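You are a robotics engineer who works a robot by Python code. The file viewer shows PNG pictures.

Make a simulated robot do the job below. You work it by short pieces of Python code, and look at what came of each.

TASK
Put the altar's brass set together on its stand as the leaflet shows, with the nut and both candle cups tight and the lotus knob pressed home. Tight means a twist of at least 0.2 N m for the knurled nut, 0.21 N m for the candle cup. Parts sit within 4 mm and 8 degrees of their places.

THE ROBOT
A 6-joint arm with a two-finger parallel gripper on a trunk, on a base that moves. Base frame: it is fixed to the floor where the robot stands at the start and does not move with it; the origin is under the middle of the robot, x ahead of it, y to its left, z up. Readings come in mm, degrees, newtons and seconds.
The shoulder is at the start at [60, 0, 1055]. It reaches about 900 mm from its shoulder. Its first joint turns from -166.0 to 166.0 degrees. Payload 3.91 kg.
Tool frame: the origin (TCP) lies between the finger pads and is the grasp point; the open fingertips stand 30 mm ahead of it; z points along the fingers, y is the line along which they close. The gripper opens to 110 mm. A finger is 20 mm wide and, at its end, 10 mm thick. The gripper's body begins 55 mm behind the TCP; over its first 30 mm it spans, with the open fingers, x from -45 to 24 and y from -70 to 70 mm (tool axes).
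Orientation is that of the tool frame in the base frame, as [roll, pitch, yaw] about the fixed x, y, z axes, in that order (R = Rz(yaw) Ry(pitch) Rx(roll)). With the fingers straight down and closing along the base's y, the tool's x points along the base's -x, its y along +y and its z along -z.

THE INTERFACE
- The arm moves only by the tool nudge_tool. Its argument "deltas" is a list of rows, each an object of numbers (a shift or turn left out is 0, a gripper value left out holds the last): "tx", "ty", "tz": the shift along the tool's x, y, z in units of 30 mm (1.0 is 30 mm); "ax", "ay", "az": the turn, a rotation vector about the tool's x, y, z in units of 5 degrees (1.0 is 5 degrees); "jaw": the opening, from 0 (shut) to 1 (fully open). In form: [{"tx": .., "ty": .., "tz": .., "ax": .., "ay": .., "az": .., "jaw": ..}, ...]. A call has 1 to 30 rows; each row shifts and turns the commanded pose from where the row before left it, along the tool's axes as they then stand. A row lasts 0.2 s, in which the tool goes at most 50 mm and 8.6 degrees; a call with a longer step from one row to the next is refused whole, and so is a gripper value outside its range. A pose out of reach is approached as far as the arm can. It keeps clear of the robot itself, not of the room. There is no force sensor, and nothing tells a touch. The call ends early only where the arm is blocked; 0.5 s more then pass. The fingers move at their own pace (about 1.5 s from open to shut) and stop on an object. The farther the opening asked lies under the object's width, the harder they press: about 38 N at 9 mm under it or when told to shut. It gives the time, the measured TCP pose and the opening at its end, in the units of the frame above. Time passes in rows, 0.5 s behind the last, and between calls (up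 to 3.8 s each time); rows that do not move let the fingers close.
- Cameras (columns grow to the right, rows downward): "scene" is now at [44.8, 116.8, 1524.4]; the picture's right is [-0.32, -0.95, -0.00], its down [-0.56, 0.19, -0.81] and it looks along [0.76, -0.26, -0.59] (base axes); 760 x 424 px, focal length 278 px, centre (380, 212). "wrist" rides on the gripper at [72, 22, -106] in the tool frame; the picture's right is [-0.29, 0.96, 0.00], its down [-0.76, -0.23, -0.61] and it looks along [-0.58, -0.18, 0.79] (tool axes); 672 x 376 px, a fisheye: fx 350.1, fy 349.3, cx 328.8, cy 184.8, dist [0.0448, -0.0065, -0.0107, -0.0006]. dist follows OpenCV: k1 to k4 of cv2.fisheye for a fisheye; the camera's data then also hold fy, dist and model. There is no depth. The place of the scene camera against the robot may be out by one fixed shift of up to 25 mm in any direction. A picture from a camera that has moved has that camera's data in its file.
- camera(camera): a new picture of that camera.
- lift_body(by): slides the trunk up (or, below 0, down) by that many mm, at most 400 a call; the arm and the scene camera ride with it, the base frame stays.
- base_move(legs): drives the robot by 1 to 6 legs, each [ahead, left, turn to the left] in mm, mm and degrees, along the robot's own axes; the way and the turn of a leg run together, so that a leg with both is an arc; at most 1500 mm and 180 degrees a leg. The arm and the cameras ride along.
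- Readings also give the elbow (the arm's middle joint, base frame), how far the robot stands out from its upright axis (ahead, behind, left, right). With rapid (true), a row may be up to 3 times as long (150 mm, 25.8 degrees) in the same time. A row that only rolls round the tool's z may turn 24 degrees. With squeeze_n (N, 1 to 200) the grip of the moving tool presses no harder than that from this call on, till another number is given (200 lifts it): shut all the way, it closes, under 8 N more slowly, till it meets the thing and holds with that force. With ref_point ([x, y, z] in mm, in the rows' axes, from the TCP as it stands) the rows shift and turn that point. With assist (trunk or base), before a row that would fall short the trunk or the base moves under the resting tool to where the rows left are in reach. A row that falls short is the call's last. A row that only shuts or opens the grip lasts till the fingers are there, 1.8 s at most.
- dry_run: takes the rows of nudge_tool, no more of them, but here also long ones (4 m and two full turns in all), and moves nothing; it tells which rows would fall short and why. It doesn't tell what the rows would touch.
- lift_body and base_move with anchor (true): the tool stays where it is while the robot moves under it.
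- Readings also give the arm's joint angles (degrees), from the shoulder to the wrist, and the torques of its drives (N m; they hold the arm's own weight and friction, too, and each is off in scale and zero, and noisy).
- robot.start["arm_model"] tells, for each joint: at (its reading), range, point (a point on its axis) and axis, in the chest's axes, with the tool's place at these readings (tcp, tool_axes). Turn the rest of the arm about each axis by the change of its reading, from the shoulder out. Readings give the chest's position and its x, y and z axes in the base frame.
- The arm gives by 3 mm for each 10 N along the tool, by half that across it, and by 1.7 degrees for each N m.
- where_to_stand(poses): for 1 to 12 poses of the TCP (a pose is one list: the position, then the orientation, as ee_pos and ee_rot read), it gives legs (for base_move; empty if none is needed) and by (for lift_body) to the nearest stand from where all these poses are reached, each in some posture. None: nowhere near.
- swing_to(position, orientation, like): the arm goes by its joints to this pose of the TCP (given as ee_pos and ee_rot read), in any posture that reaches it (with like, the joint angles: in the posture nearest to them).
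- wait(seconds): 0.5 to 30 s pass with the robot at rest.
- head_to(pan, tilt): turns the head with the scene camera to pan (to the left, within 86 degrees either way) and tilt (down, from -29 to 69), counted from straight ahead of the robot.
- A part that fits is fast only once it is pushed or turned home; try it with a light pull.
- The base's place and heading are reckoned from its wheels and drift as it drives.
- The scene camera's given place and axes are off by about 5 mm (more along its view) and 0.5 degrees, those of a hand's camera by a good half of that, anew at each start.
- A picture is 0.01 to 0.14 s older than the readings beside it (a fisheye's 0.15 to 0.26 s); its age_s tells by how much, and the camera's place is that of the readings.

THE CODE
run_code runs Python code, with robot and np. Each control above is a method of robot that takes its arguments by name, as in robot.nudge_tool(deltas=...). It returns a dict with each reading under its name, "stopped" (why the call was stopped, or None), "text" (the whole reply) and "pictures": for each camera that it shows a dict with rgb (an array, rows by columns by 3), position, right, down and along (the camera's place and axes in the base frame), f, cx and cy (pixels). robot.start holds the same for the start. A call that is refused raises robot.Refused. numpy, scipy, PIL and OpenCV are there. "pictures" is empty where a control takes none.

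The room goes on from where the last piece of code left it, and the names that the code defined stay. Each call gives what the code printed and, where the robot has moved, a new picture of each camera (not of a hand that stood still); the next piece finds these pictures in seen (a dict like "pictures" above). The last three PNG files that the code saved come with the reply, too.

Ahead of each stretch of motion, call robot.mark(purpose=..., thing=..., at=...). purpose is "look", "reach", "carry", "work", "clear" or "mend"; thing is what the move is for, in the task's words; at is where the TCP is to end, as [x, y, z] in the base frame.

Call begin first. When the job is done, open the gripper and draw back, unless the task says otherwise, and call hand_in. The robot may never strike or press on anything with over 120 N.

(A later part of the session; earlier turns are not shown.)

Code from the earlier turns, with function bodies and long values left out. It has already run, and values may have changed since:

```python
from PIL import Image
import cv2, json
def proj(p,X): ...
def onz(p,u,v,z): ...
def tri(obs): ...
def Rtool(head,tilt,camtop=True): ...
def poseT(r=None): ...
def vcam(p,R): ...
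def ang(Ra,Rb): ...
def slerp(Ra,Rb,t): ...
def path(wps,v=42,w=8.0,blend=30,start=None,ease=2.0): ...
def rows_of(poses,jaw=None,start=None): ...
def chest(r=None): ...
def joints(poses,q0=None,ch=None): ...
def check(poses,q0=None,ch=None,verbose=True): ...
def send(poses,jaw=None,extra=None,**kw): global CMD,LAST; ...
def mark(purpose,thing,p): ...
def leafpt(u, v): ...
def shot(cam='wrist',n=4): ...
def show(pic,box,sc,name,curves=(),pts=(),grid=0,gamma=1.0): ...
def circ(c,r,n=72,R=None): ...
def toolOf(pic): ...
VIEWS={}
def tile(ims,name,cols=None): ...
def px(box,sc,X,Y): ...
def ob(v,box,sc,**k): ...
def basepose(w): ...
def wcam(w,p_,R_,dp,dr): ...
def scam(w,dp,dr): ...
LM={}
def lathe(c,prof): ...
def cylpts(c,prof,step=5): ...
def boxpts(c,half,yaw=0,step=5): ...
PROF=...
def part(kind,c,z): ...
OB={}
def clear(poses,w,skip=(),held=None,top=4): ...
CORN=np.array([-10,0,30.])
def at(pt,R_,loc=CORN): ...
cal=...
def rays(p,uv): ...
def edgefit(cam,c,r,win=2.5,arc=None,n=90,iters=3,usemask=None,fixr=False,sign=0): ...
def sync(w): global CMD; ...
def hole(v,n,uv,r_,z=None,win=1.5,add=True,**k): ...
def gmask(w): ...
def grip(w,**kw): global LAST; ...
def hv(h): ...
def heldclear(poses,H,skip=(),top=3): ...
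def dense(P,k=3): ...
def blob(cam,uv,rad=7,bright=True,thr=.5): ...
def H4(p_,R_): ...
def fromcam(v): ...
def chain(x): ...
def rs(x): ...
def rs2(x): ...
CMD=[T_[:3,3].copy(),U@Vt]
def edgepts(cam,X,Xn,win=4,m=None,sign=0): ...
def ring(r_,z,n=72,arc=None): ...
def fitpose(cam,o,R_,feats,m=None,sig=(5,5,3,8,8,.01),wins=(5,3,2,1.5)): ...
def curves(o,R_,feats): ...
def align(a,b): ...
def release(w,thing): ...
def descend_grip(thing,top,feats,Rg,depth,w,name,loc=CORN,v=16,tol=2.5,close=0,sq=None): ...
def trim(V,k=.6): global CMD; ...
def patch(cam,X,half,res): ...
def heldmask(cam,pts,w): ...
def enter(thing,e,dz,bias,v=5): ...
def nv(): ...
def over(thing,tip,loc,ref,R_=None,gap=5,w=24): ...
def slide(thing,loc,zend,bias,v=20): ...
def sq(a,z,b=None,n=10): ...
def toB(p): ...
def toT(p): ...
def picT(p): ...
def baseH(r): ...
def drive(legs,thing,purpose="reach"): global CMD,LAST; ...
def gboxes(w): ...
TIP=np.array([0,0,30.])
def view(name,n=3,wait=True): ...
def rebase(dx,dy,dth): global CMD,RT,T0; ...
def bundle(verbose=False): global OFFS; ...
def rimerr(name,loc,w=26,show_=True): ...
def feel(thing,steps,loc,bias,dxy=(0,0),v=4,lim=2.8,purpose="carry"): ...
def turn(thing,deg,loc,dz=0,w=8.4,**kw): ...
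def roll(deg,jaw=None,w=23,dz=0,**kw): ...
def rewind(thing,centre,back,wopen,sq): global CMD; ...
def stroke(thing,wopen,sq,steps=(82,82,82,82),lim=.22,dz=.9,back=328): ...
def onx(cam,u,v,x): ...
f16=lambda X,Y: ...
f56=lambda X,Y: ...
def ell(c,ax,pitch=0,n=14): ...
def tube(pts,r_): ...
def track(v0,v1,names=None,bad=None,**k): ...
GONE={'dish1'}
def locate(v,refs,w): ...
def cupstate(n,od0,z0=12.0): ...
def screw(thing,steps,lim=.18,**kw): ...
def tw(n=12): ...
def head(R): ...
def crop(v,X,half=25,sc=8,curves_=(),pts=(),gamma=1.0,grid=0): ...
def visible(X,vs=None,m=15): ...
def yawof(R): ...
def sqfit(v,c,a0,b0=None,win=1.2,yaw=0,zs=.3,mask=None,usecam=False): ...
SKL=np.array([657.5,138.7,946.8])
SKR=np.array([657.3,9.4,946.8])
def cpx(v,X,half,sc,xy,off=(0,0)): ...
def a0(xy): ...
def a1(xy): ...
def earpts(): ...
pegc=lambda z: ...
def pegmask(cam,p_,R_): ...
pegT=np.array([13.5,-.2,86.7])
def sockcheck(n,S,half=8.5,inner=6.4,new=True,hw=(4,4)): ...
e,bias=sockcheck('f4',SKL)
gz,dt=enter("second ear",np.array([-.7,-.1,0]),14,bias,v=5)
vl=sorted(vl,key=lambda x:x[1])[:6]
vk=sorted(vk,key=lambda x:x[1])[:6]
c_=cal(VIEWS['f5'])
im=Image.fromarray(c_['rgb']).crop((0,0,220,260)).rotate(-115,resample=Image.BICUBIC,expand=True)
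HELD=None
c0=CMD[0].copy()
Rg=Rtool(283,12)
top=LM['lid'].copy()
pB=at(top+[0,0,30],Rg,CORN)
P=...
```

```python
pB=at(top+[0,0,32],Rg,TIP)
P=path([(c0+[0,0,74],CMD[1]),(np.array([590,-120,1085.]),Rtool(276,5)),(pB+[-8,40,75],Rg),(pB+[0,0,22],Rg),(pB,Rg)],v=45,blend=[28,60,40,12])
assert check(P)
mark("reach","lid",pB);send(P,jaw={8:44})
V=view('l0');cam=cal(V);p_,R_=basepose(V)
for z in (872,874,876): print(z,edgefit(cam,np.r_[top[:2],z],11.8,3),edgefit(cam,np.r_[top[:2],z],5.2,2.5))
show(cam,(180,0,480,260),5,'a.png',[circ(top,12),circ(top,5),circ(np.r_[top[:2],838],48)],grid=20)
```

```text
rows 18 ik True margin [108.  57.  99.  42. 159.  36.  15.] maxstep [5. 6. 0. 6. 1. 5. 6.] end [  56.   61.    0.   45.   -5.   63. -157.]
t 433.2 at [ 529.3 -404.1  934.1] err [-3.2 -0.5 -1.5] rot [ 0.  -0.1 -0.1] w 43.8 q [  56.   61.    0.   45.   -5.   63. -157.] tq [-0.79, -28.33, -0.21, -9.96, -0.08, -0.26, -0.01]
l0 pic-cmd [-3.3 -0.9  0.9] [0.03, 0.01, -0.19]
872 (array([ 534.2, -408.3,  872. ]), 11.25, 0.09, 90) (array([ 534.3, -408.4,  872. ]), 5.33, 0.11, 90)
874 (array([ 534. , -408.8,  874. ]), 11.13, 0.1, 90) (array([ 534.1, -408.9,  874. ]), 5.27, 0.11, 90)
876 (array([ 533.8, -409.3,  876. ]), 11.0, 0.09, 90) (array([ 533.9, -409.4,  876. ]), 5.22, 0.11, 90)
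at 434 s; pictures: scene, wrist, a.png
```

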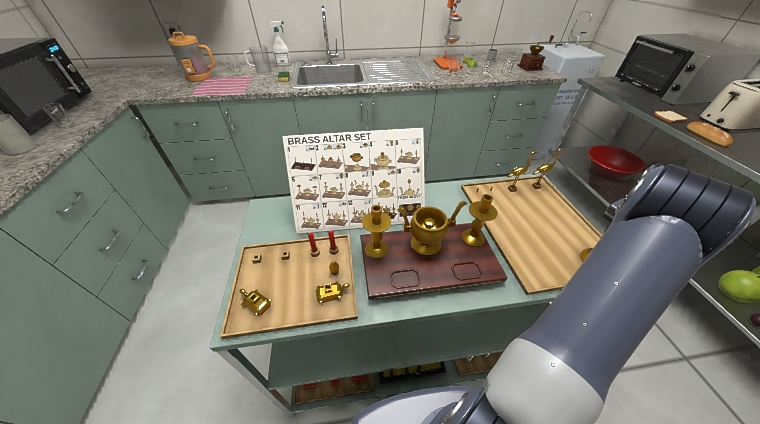

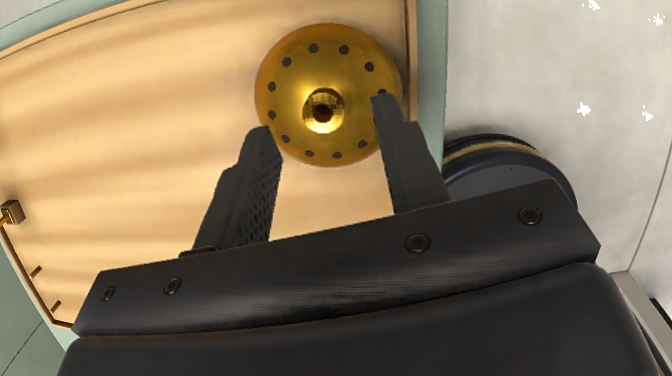

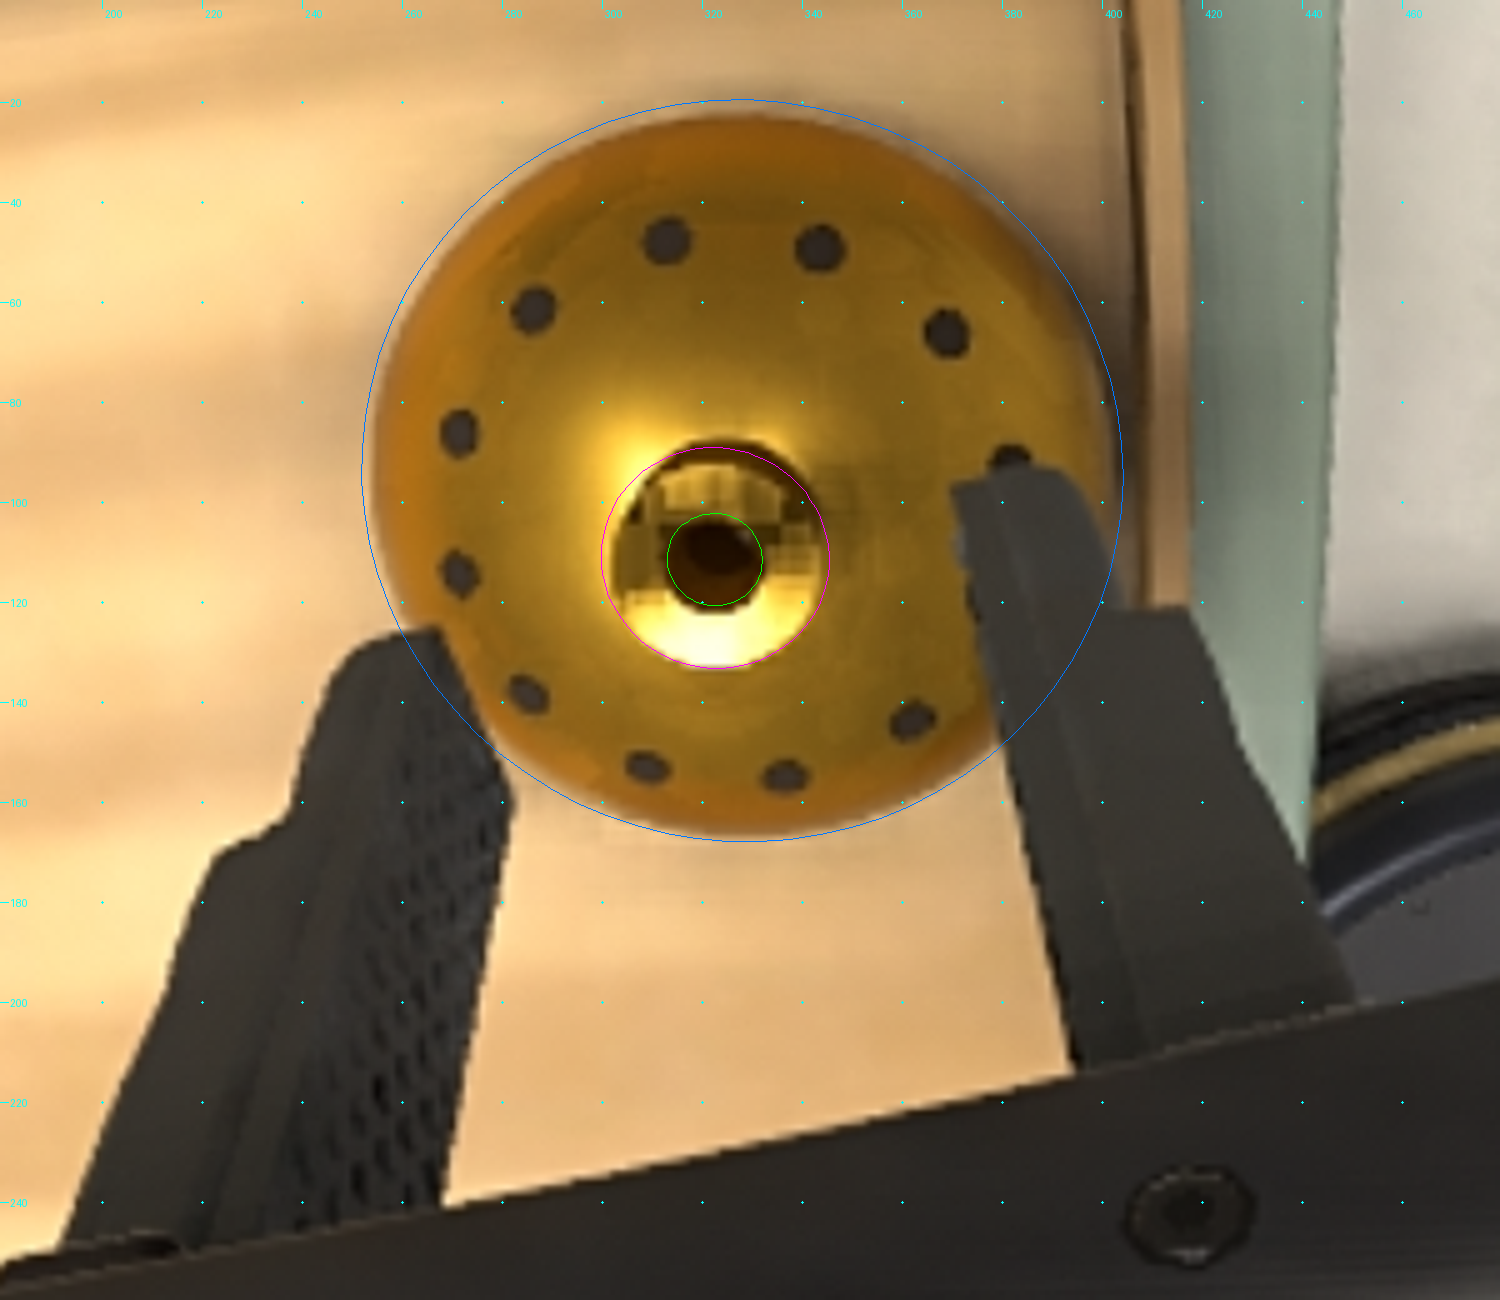

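```python
cw=cal(VIEWS['W2']);hf=min(150,int(70*350/393));scw=300/hf
uW=cpx('W2',LM['lid']-[0,0,20],hf,scw,(300,352))
cz,_,_,_=edgefit(cam,np.r_[top[:2],875],5.25,2.5);ul=proj(cam,cz)[0]
X,r_=tri([uW,(cam,)+tuple(ul)]);print('hub top',X,r_)
def height_on_cyl(c_,u,v,cen,r):
    zs=np.arange(820,1100,.1);d=[np.hypot(*(onz(c_,u,v,z)-cen)[:2]) for z in zs];d=np.array(d)-r
    i=np.where(np.sign(d[1:])!=np.sign(d[:-1]))[0];return zs[i].round(1)
cW=onz(*uW,X[2])
print('base W2',height_on_cyl(*cpx('W2',LM['lid']-[0,0,20],hf,scw,(304,274)),cW,11.1),'top W2',height_on_cyl(*cpx('W2',LM['lid']-[0,0,20],hf,scw,(301,310)),cW,11.1))
print('base l0',height_on_cyl(cam,324.5,87.2,onz(cam,*ul,X[2]),11.1))
for z in (830,834,838,842): print(z,edgefit(cam,np.r_[X[:2],z],46.2,3,usemask=gmask(44)),edgefit(cw,np.r_[cW[:2],z],46.2,3))
print(cW,onz(cam,*ul,X[2]))
```

```text
hub top [ 533.8 -409.3  874.3] [0.4 0.4]
base W2 [824.7 859.3] top W2 [841. 874.]
base l0 [859.6]
830 (array([ 534.5, -407.6,  830. ]), 48.53, 0.1, 71) (array([ 532.9, -410.1,  830. ]), 47.98, 0.35, 90)
834 (array([ 534.2, -408.4,  834. ]), 47.68, 0.1, 71) (array([ 534.8, -410.3,  834. ]), 47.67, 0.15, 90)
838 (array([ 533.9, -409.2,  838. ]), 46.81, 0.09, 71) (array([ 532.6, -409.2,  838. ]), 47.12, 0.15, 90)
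842 (array([ 533.6, -410.1,  842. ]), 45.94, 0.09, 71) (array([ 530.4, -408.2,  842. ]), 46.56, 0.13, 90)
[ 533.5 -409.5  874.3] [ 534.1 -409.   874.3]
at 434 s; pictures: none, as the robot has not moved
```

```python
top=np.array([533.9,-409.1,874.3]);HUBF=[ring(11.1,0),ring(5.25,0)]
g=at(top-[0,0,9.7],Rg,TIP)+[1.2,0,.5]
P=path([(g+[0,0,18],Rg),(g,Rg)],v=16,blend=8);assert check(P)
mark("reach","lid",g);send(P,jaw=36)
V=view('l1');cam=cal(V);p_,R_=basepose(V)
o,Ro=fitpose(cam,top,np.eye(3),HUBF,gmask(36),sig=(5,5,1,.01,.01,.01),wins=(6,3,2,1.5))
hT=R_.T@(o-p_);print('hub top - tip',o-(p_+R_@np.array(TIP)),hT)
show(cam,(220,20,440,240),5,'a.png',curves(o,Ro,HUBF))
```

```text
rows 5 ik True margin [108.  54.  99.  43. 159.  52.  15.] maxstep [0. 1. 0. 0. 0. 1. 0.] end [  56.   64.    0.   46.   -5.   59. -157.]
t 434.9 at [ 532.2 -400.6  893.9] err [-1.5  2.4 -0.5] rot [ 0.1  0.  -0.2] w 35.5 q [  55.   64.    0.   47.   -5.   58. -156.] tq [-0.42, -29.26, 0.0, -8.93, -0.09, -0.34, 0.01]
l1 pic-cmd [-1.6  0.8  0.1] [0.05, -0.09, -0.2]
fit [0.35, 0.18, -0.32, -0.0, 0.0, 0.0] n 122 med px 0.29
hub top - tip [ 0.7 -1.5  9.1] [ 3.5 -0.4 21.5]
at 435 s; pictures: scene, wrist, a.png
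```

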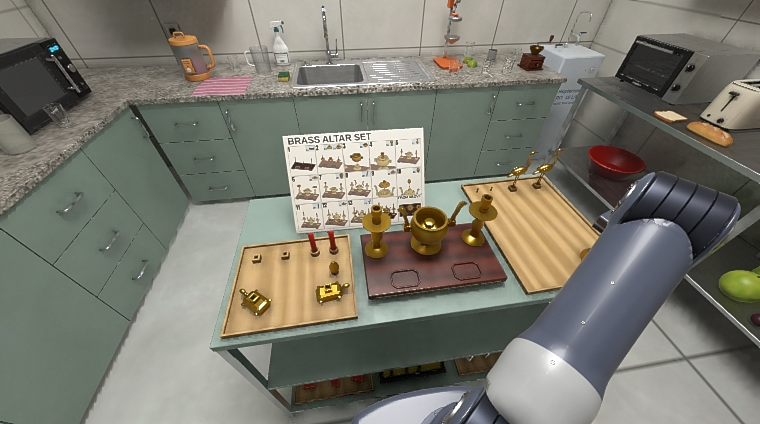

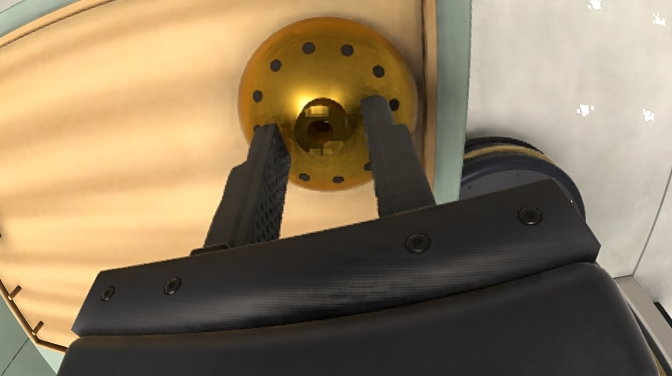

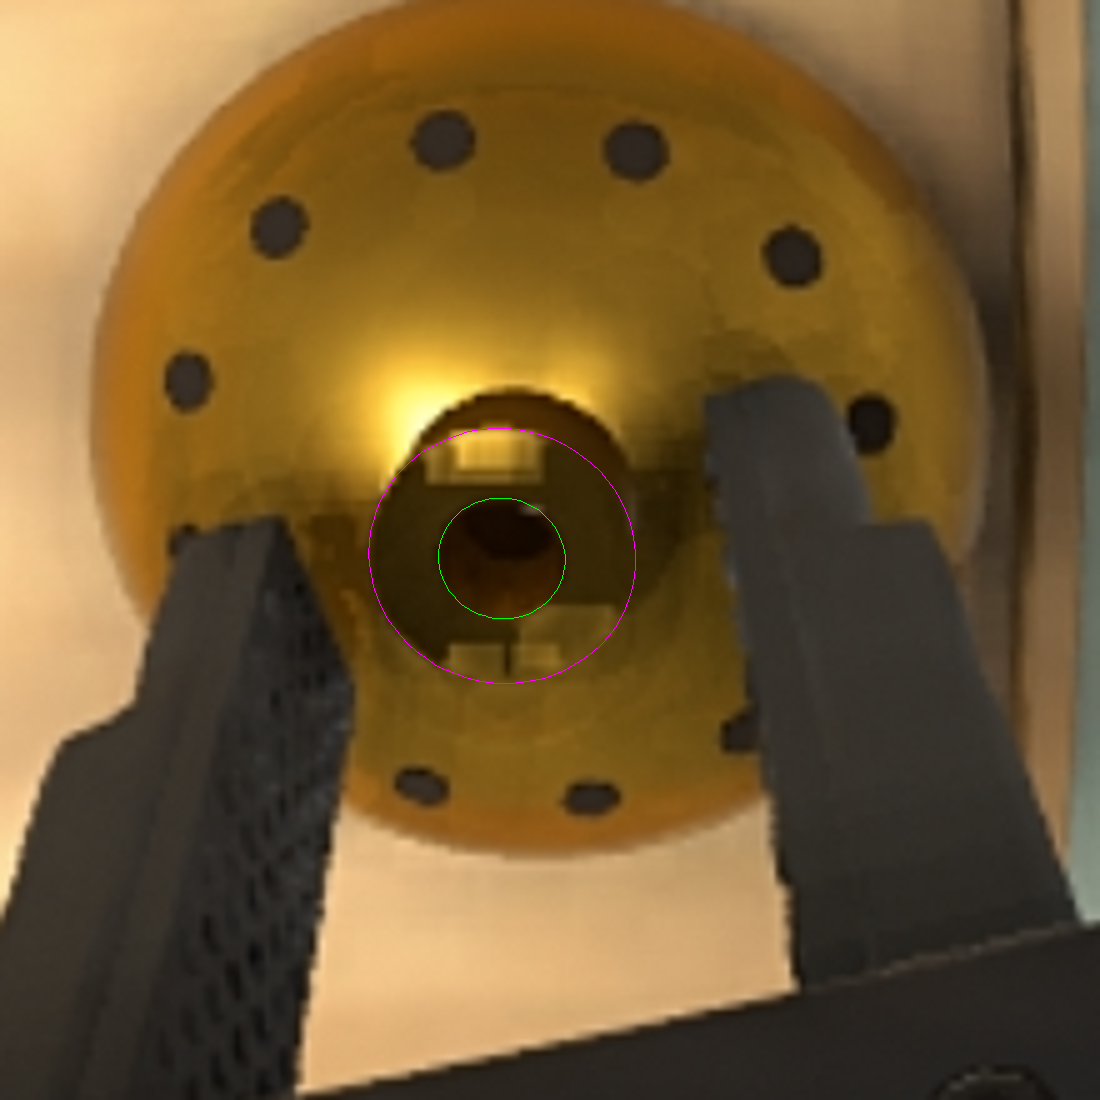

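```python
grip(0,squeeze_n=200)
OB.pop('lid');GONE.add('lid');PROF['lid']=[(39,0),(39,8),(47,8),(45,16),(30,27),(11,31.5),(11,46.3),(0,46.3)]
upT=Rg.T@[0,0,1.];botT=hT-46.3*upT;botT[1]=0
HELD=(part('lid',[0,0],0))@Rg+botT
rimC=(SKL+SKR)/2+[0,0,16];print(rimC,LM['rimC'])
R1=Rtool(330,12);pA=at(rimC+[0,0,20],R1,botT);print(pA)
c0=CMD[0].copy()
P=path([(c0+[0,0,70],CMD[1]),(np.array([520,-230,1020.]),Rtool(295,12)),(np.array([525,0,1065.]),Rtool(318,12)),(np.r_[pA[0]-50,pA[1],pA[2]+20],R1),(pA+[0,0,15],R1),(pA,R1)],v=40,blend=[30,60,50,25,8])
print(check(P),clear(P,22,[]),heldclear(P,HELD,[]))
```

```text
grip 21.6 None [-1.7  1.  -0.8] [-0.16, -29.06, -0.12, -8.86, -0.05, -0.27, -0.05]
[657.4  74.  962.8] [657.   73.8 962.8]
[ 650.6   78.  1049.4]
rows 19 ik True margin [108.  54.  99.  43. 158.  50.  12.] maxstep [6. 6. 0. 9. 0. 3. 1.] end [   6.   26.    0.   84.   -6.   59. -154.]
clear [('tray', (44.5, 'tip', 0)), ('earL', (49.2, 'tip', 18)), ('earR', (51.2, 'tip', 18)), ('bowl', (58.8, 'tip', 18))]
held [('bowl', (21.3, 18)), ('earR', (22.3, 18)), ('earL', (22.7, 18))]
True 44.5 21.3
at 436 s; pictures: scene, wrist
```

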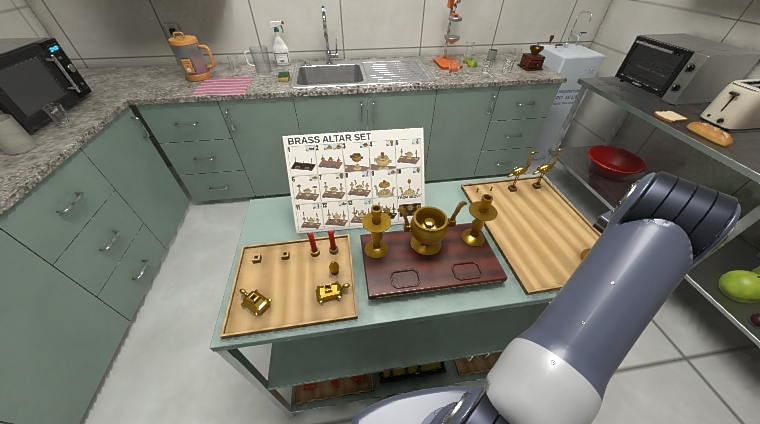

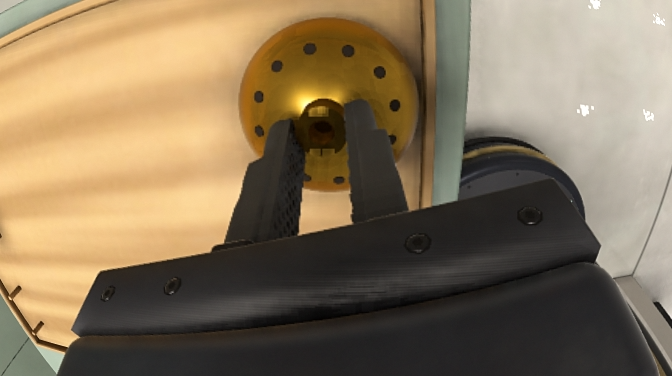

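```python
mark("carry","lid",pA);send(P)
V=view('l2');cam=cal(V);p_,R_=basepose(V)
LIDF=[ring(5.25,46.3),ring(11.1,46.3),ring(47,9)]
o,Ro=fitpose(cam,p_+R_@botT,np.eye(3),LIDF,gmask(21),sig=(3,3,1,3,3,.01),wins=(4,3,2,1.5))
print('lid bottom in tool',R_.T@(o-p_),botT,'tilt',Ro[:,2],'e',o-rimC)
show(cam,(150,0,520,260),4,'a.png',curves(o,Ro,LIDF)+curves(SKL,np.eye(3),[sq(8.5,0)])+curves(SKR,np.eye(3),[sq(8.5,0)])+[circ(rimC,46.3)])
```

```text
t 441.1 at [ 647.5   79.1 1047.2] err [-3.1  1.2 -2.2] rot [-0.2 -0.2 -0.2] w 21.6 q [   6.   26.    0.   85.   -6.   58. -154.] tq [0.11, -19.16, -0.14, -10.36, -0.07, -0.4, -0.05]
l2 pic-cmd [-1.9  0.3  1.1] [-0.21, -0.29, -0.21]
fit [0.53, -0.6, 0.92, -1.2, -1.05, 0.0] n 141 med px 0.36
lid bottom in tool [-5.2  0.3 66. ] [-6.2  0.  66.7] tilt [-0.  0.  1.] e [-1.7 -0.1 20.4]
at 442 s; pictures: scene, wrist, a.png
```

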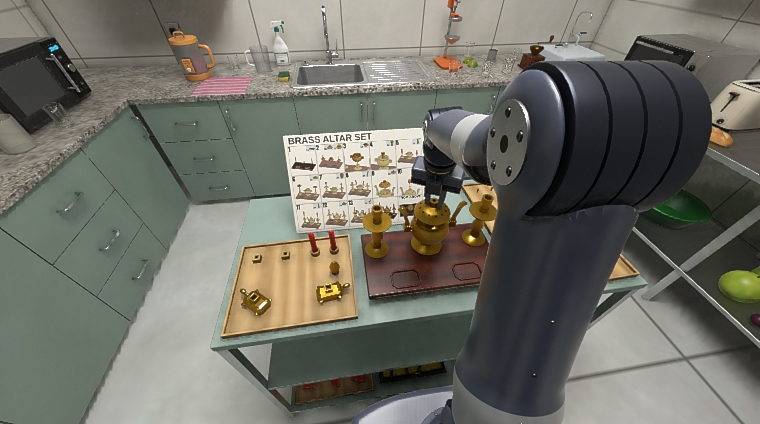

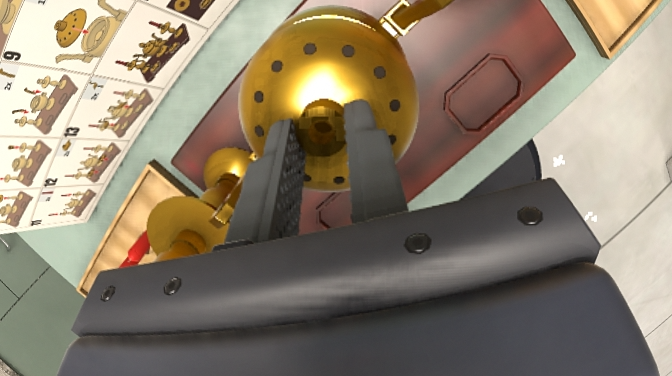

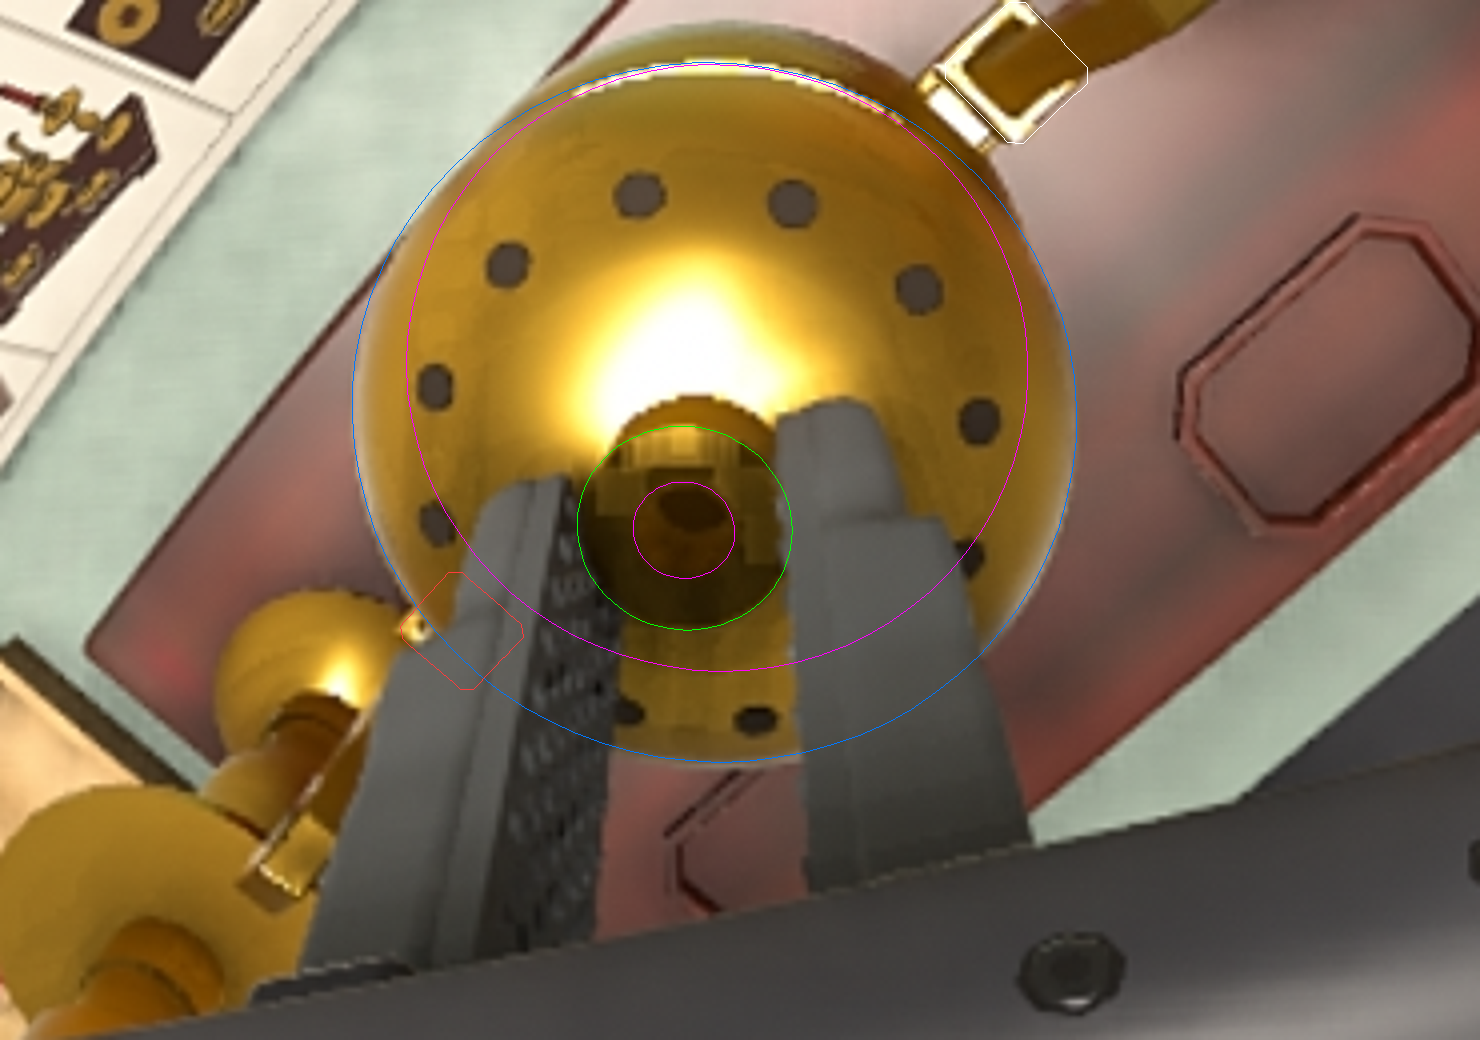

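```python
botT=np.array([-6.0,-.1,66.6])
def hullmask(cam,X,d=3):
    m=np.zeros(cam['rgb'].shape[:2],np.uint8);cv2.fillConvexPoly(m,cv2.convexHull(proj(cam,X).round().astype(np.int32)),1);return cv2.dilate(m,np.ones((d,d),np.uint8))>0
def lidcheck(n,new=True):
    V=view(n) if new else VIEWS[n];cam=cal(V);p_,R_=basepose(V)
    m=hullmask(cam,OB['earR'][OB['earR'][:,2]>945])|hullmask(cam,HELD@R_.T+p_)
    o,_=fitpose(cam,SKR,np.eye(3),[sq(8.1,0)],m,sig=(3,3,.2,.01,.01,.01),wins=(2,1.5,1.2))
    e=p_+R_@botT-rimC;print('by readings',e,'socket seen at',o-SKR,'so',e-(o-SKR),'bias',p_-CMD[0])
    u=proj(cam,SKR)[0];show(cam,(u[0]-40,u[1]-30,u[0]+40,u[1]+50),10,'a.png',curves(o,np.eye(3),[sq(8.1,0)]))
    return e,e-(o-SKR),p_-CMD[0]
e1,e2,bias=lidcheck('l2',False);e=(e1+e2)/2
t=CMD[0]+[-.7*e[0],-.7*e[1],-(e[2]-6)]
mark("carry","lid",t);send(path([(t+[0,0,6],CMD[1]),(t,CMD[1])],v=12,blend=4))
e1,e2,bias=lidcheck('l3')
```

```text
fit [0.74, -0.18, 0.0, 0.0, 0.0, 0.0] n 21 med px 0.11
by readings [-2.1  0.5 19.7] socket seen at [ 0.7 -0.2  0. ] so [-2.8  0.7 19.7] bias [-2.5  0.8 -0.6]
t 442.7 at [ 651.8   79.6 1036.2] err [-0.5  2.   0.5] rot [-0.2 -0.2 -0.2] w 21.6 q [   6.   27.    0.   85.   -6.   56. -154.] tq [-0.53, -19.34, -0.16, -10.29, -0.26, -0.44, 0.02]
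l3 pic-cmd [-1.2  1.3  0.4] [-0.3, -0.25, -0.14]
fit [0.97, 0.84, -0.01, 0.0, 0.0, 0.0] n 26 med px 0.12
by readings [1.3 1.  7. ] socket seen at [ 1.   0.8 -0. ] so [0.3 0.2 7. ] bias [-0.9  1.7  0.4]
at 443 s; pictures: scene, wrist, a.png
```

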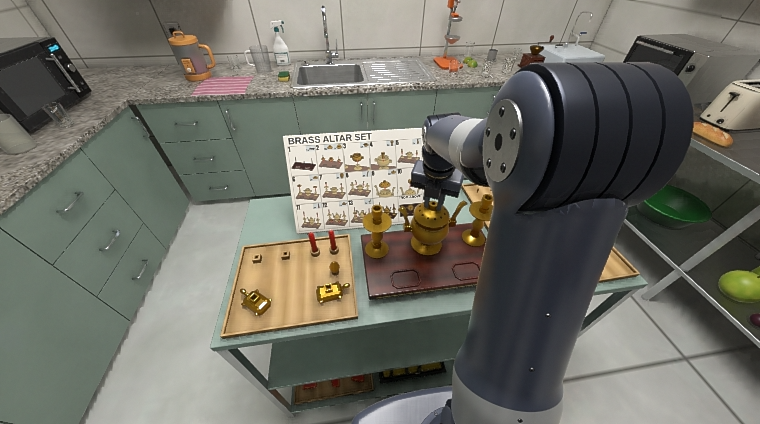

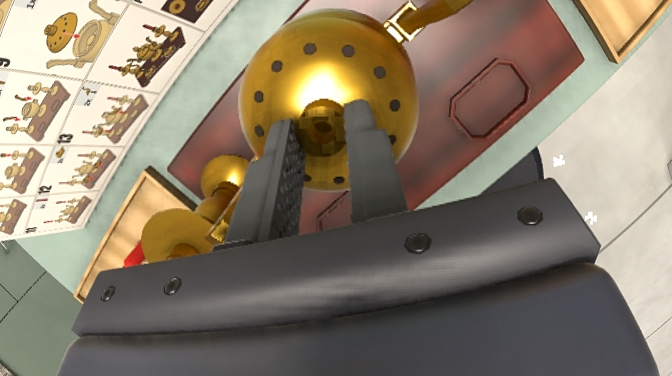

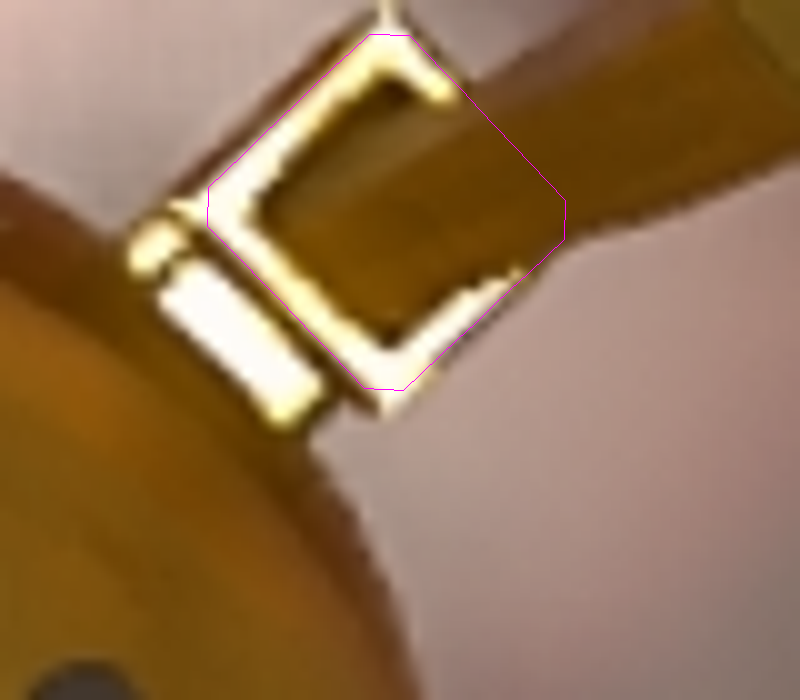

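```python
gz,dt=enter("lid",np.array([.6,.4,0]),10.5,bias,v=5)
if gz<2 and dt[3]<2.5:
    hit=feel("lid",[3,2,2,2],botT,bias+[0,0,-.7],lim=1.8,v=4);print(hit)
e1,e2,b_=lidcheck('l4')
cam=cal(VIEWS['l4']);p_,R_=basepose(VIEWS['l4'])
o,Ro=fitpose(cam,p_+R_@botT,np.eye(3),LIDF,gmask(21),sig=(3,3,1,3,3,.01),wins=(4,3,2,1.5));print(R_.T@(o-p_))
show(cam,(150,0,520,260),4,'b.png',curves(o,Ro,LIDF))
```

```text
t 444.2 at [ 650.2   79.2 1023.4] err [-1.5  2.1 -1.8] rot [-0.2 -0.2 -0.2] w 21.6 q [   6.   28.    0.   86.   -6.   55. -154.] tq [0.43, -19.32, -0.26, -9.59, -0.12, -0.45, -0.05]
give [-0.7  0.3 -2.2] dtq [ 0.8  0.2 -0.2  1.   0.  -0.1 -0. ]
t 444.7 at [ 650.8   79.1 1022.6] err [-0.9  2.   0.4] rot [-0.2 -0.2 -0.2] w 21.6 q [   6.   28.    0.   86.   -6.   54. -154.] tq [-0.1, -18.35, -0.2, -9.27, 0.06, -0.2, -0.07]
   point [658.   74.9 956.3] give [-0.   0.2  0.7] dtq [-0.5  1.   0.1  0.3  0.2  0.2 -0. ]
t 445.3 at [ 650.8   78.9 1022.2] err [-0.9  1.7  2. ] rot [-0.2 -0.3 -0.2] w 21.6 q [   6.   28.    0.   86.   -6.   54. -154.] tq [-1.44, -15.92, -0.34, -5.5, 0.27, 0.23, 0.04]
   point [658.2  74.7 955.9] give [-0.   0.   2.3] dtq [-1.9  3.4 -0.1  4.1  0.4  0.7  0.1]
True
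l4 pic-cmd [-1.9 -0.5  3.1] [-0.35, -0.47, -0.13]
fit [0.7, 0.34, -0.0, 0.0, 0.0, 0.0] n 25 med px 0.17
by readings [ 0.3 -0.5 -6.3] socket seen at [ 0.7  0.3 -0. ] so [-0.4 -0.9 -6.3] bias [-1.4  0.6  2.6]
fit [-0.45, 0.28, 0.12, -0.32, -0.2, -0.0] n 141 med px 0.33
[-6.5 -0.1 66.4]
at 446 s; pictures: scene, wrist, a.png, b.png
```

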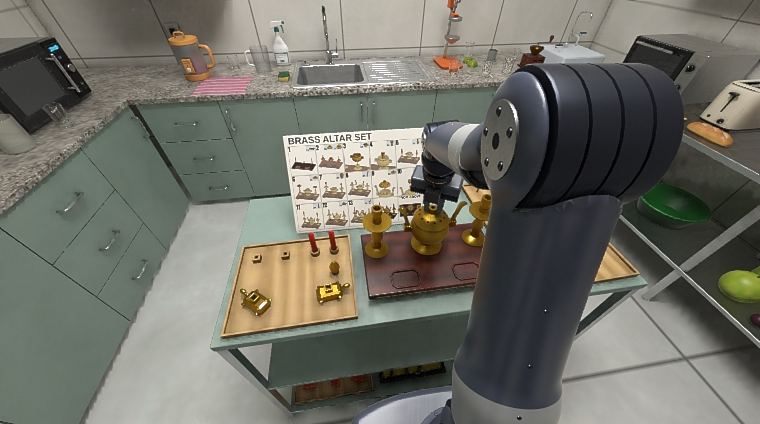

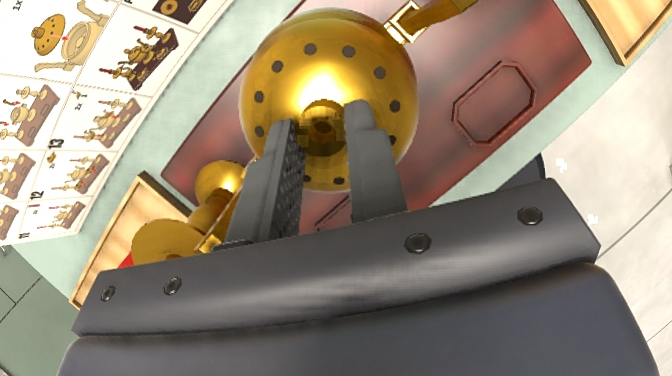

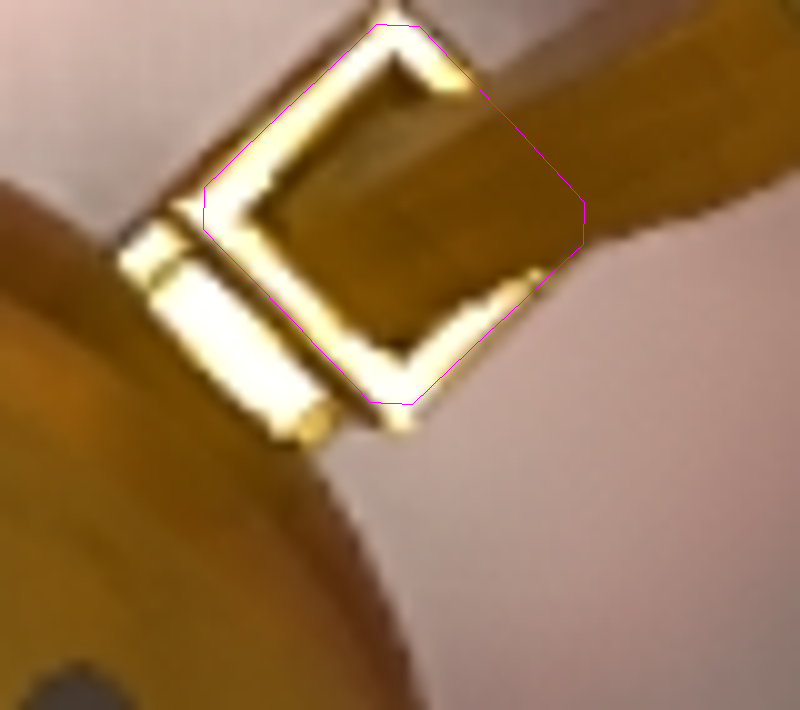

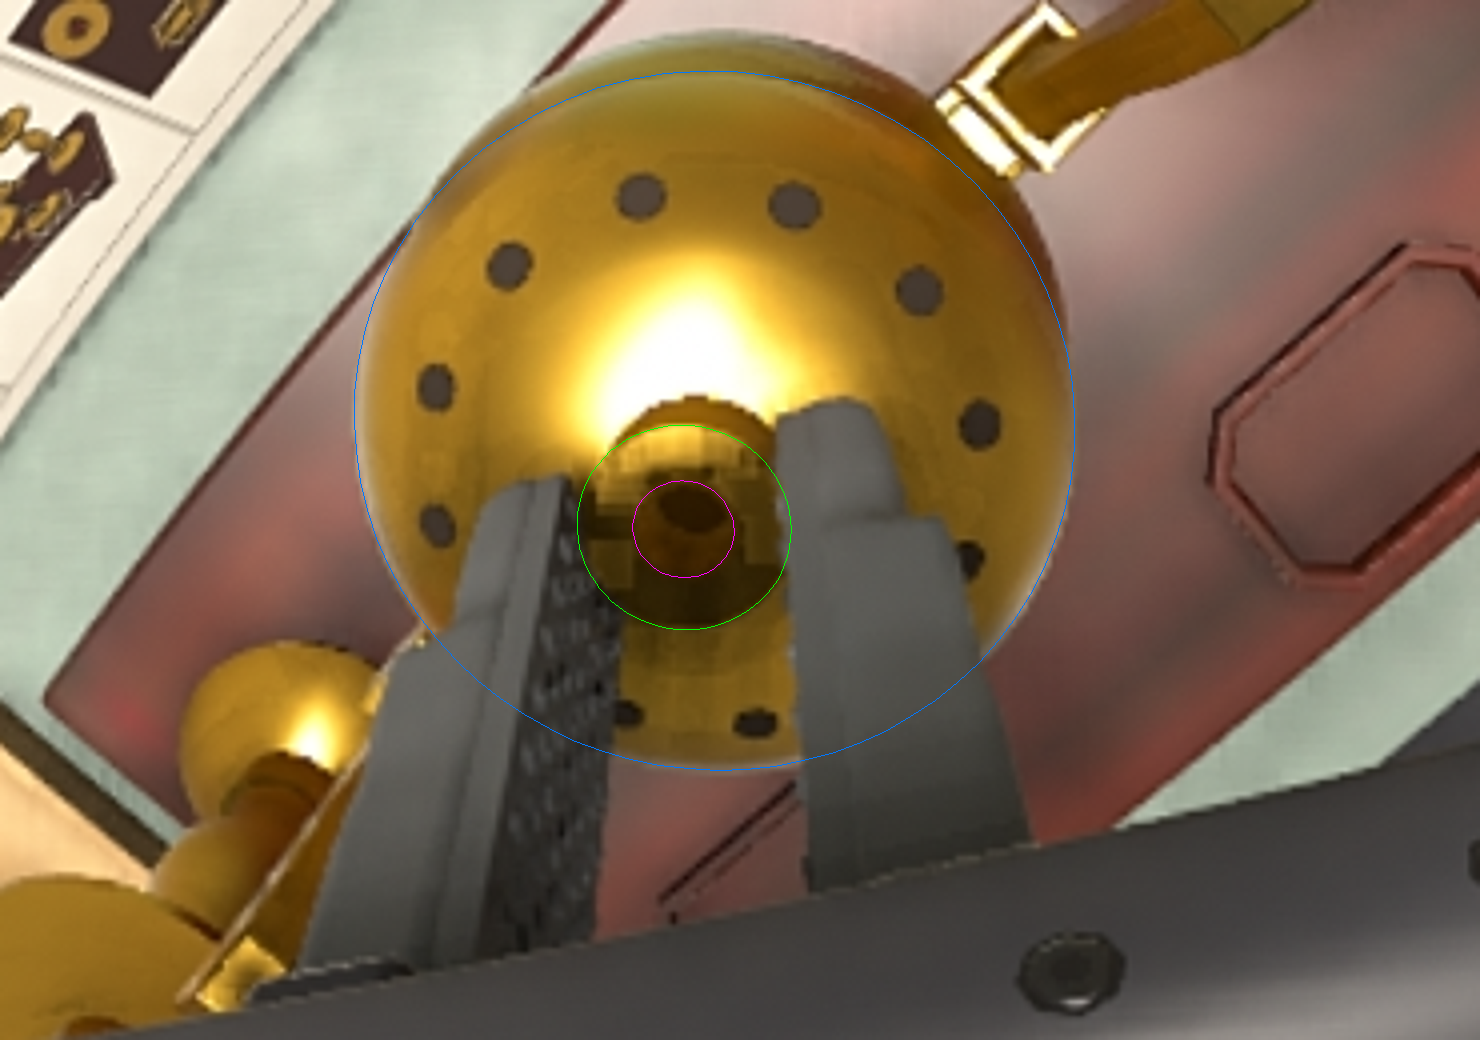

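```python
release(44,"lid");HELD=None;GONE.add('rimC')
V=view('l5');cam=cal(V);p_,R_=basepose(V)
o,Ro=fitpose(cam,rimC-[0,0,6.6],np.eye(3),LIDF,gmask(44),sig=(3,3,1,3,3,.01),wins=(4,3,2,1.5));print('lid',o,'hub',o+Ro@[0,0,46.3])
HUB=o+Ro@[0,0,46.3];OB['lid']=part('lid',rimC[:2],956.2)
K=LM['knob']-[0,0,22]
def kp(v,d,xy,off): hf=int(35*350/d);return cpx(v,K,hf,300/hf,xy,off)
dk=dict(vk);print(dk)
tips=[kp('ca1',dk['ca1'],(400,413),(0,0)),kp('ca0',dk['ca0'],(981,386),(600,0)),kp('J',dk['J'],(1388,216),(1200,0)),kp('v5',dk['v5'],(787,921),(600,600)),kp('cb0',dk['cb0'],(1612,1035),(1200,600))]
KT,r_=tri(tips);print(KT,r_)
prof=[(9,828),(9,841),(8,842),(11.5,848),(13,857),(8,867),(1.5,KT[2])]
tile([crop(v,K,int(35*350/d),300/int(35*350/d),[circ(np.r_[onz(*t_,KT[2])[:2],z],r) for r,z in prof]) for (v,d),t_ in zip([(v,dk[v]) for v in ['ca1','ca0','J','v5','cb0']],tips)],'b.png',3)
```

```text
grip 44.6 None [-3.3  2.  -0.5] [-0.23, -17.95, -0.34, -8.93, -0.07, -0.26, -0.04]
l5 pic-cmd [-3.2  0.4  0.5] [-0.34, 0.08, -0.19]
fit [-0.52, -0.37, -0.67, -0.43, -0.84, -0.0] n 181 med px 0.31
lid [656.9  73.7 955.5] hub [ 656.2   74.  1001.8]
{'ca1': 153, 'ca0': 194, 'J': 240, 'cb1': 249, 'v5': 256, 'cb0': 281}
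[615.2 343.9 876.1] [1.  0.8 1.5 0.6 0.8]
at 447 s; pictures: scene, wrist, b.png
```

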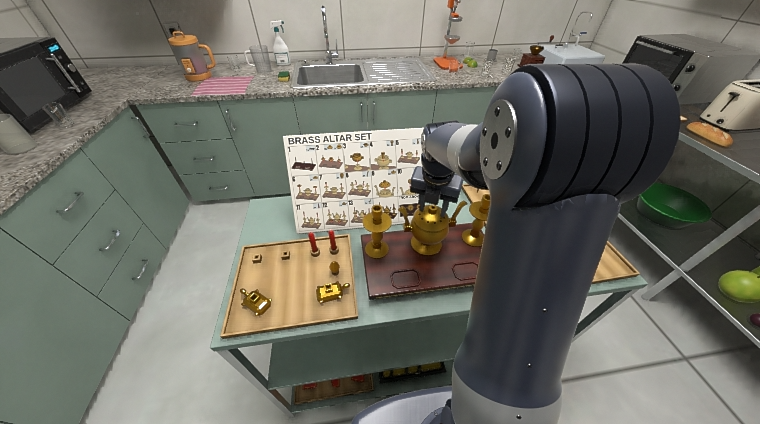

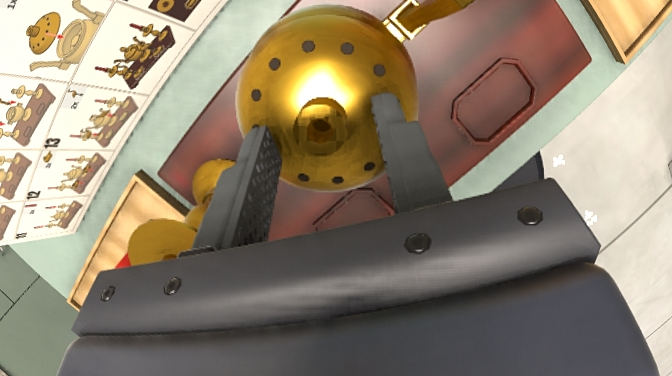

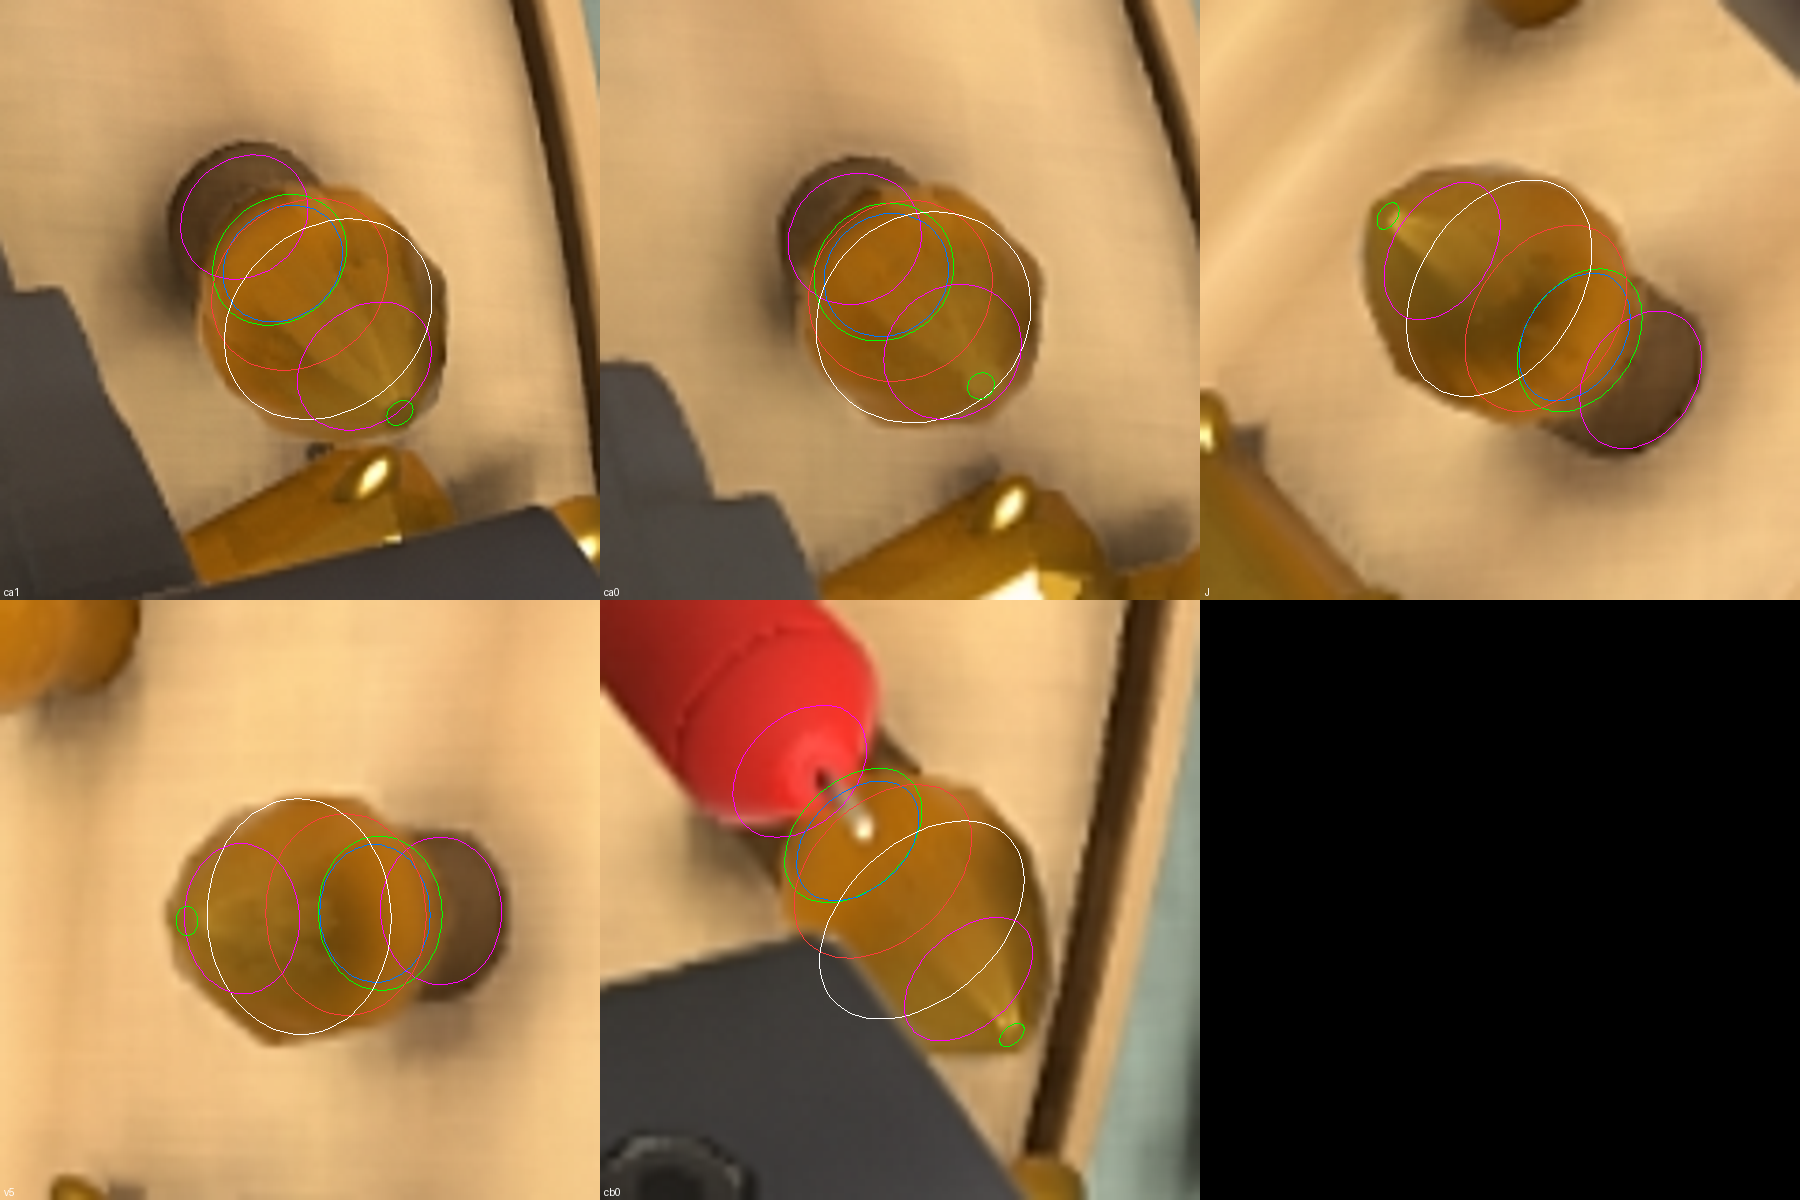

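```python
PROF['knob']=[(4,0),(4,13),(9,13.5),(13,20),(14,28),(9,39),(1.5,48)];OB['knob']=part('knob',KT[:2],828)
c0=CMD[0].copy();Rg=Rtool(2,0);pB=at(KT+[0,0,16],Rg,TIP)
P=path([(c0+[-3,2,58],CMD[1]),(np.array([605,230,1078.]),Rtool(348,3)),(pB+[-3,-12,75],Rg),(pB+[0,0,22],Rg),(pB,Rg)],v=42,blend=[22,50,35,12])
print(check(P),clear(P,44,[]))
mark("reach","lotus knob",pB);send(P)
V=view('k0');cam=cal(V);p_,R_=basepose(V)
u=proj(cam,KT)[0];prof=[(10,828),(10,841),(13,848),(14,856),(1.5,KT[2])]
show(cam,(u[0]-45,u[1]-55,u[0]+45,u[1]+35),12,'a.png',lathe(KT,prof),grid=10)
```

```text
rows 12 ik True margin [140.  76.  99.  67. 158.  45.  13.] maxstep [5. 4. 0. 2. 1. 5. 1.] end [ -24.   42.    0.   83.    0.   55. -158.]
clear [('lid', (10.9, 'tip', 0)), ('dishL', (19.2, 'body', 11)), ('knob', (26.0, 'tip', 11)), ('cupL', (29.4, 'tip', 4))]
True 10.9
t 450.1 at [613.4 344.4 926.9] err [-1.8  0.5  4.8] rot [-0.2 -0.3 -0.1] w 44.6 q [ -24.   41.    0.   84.   -0.   55. -158.] tq [0.02, -21.91, -0.42, -7.01, 0.04, -0.15, -0.06]
k0 pic-cmd [-2.5  0.7  3. ] [-0.13, -0.4, -0.04]
at 451 s; pictures: scene, wrist, a.png
```

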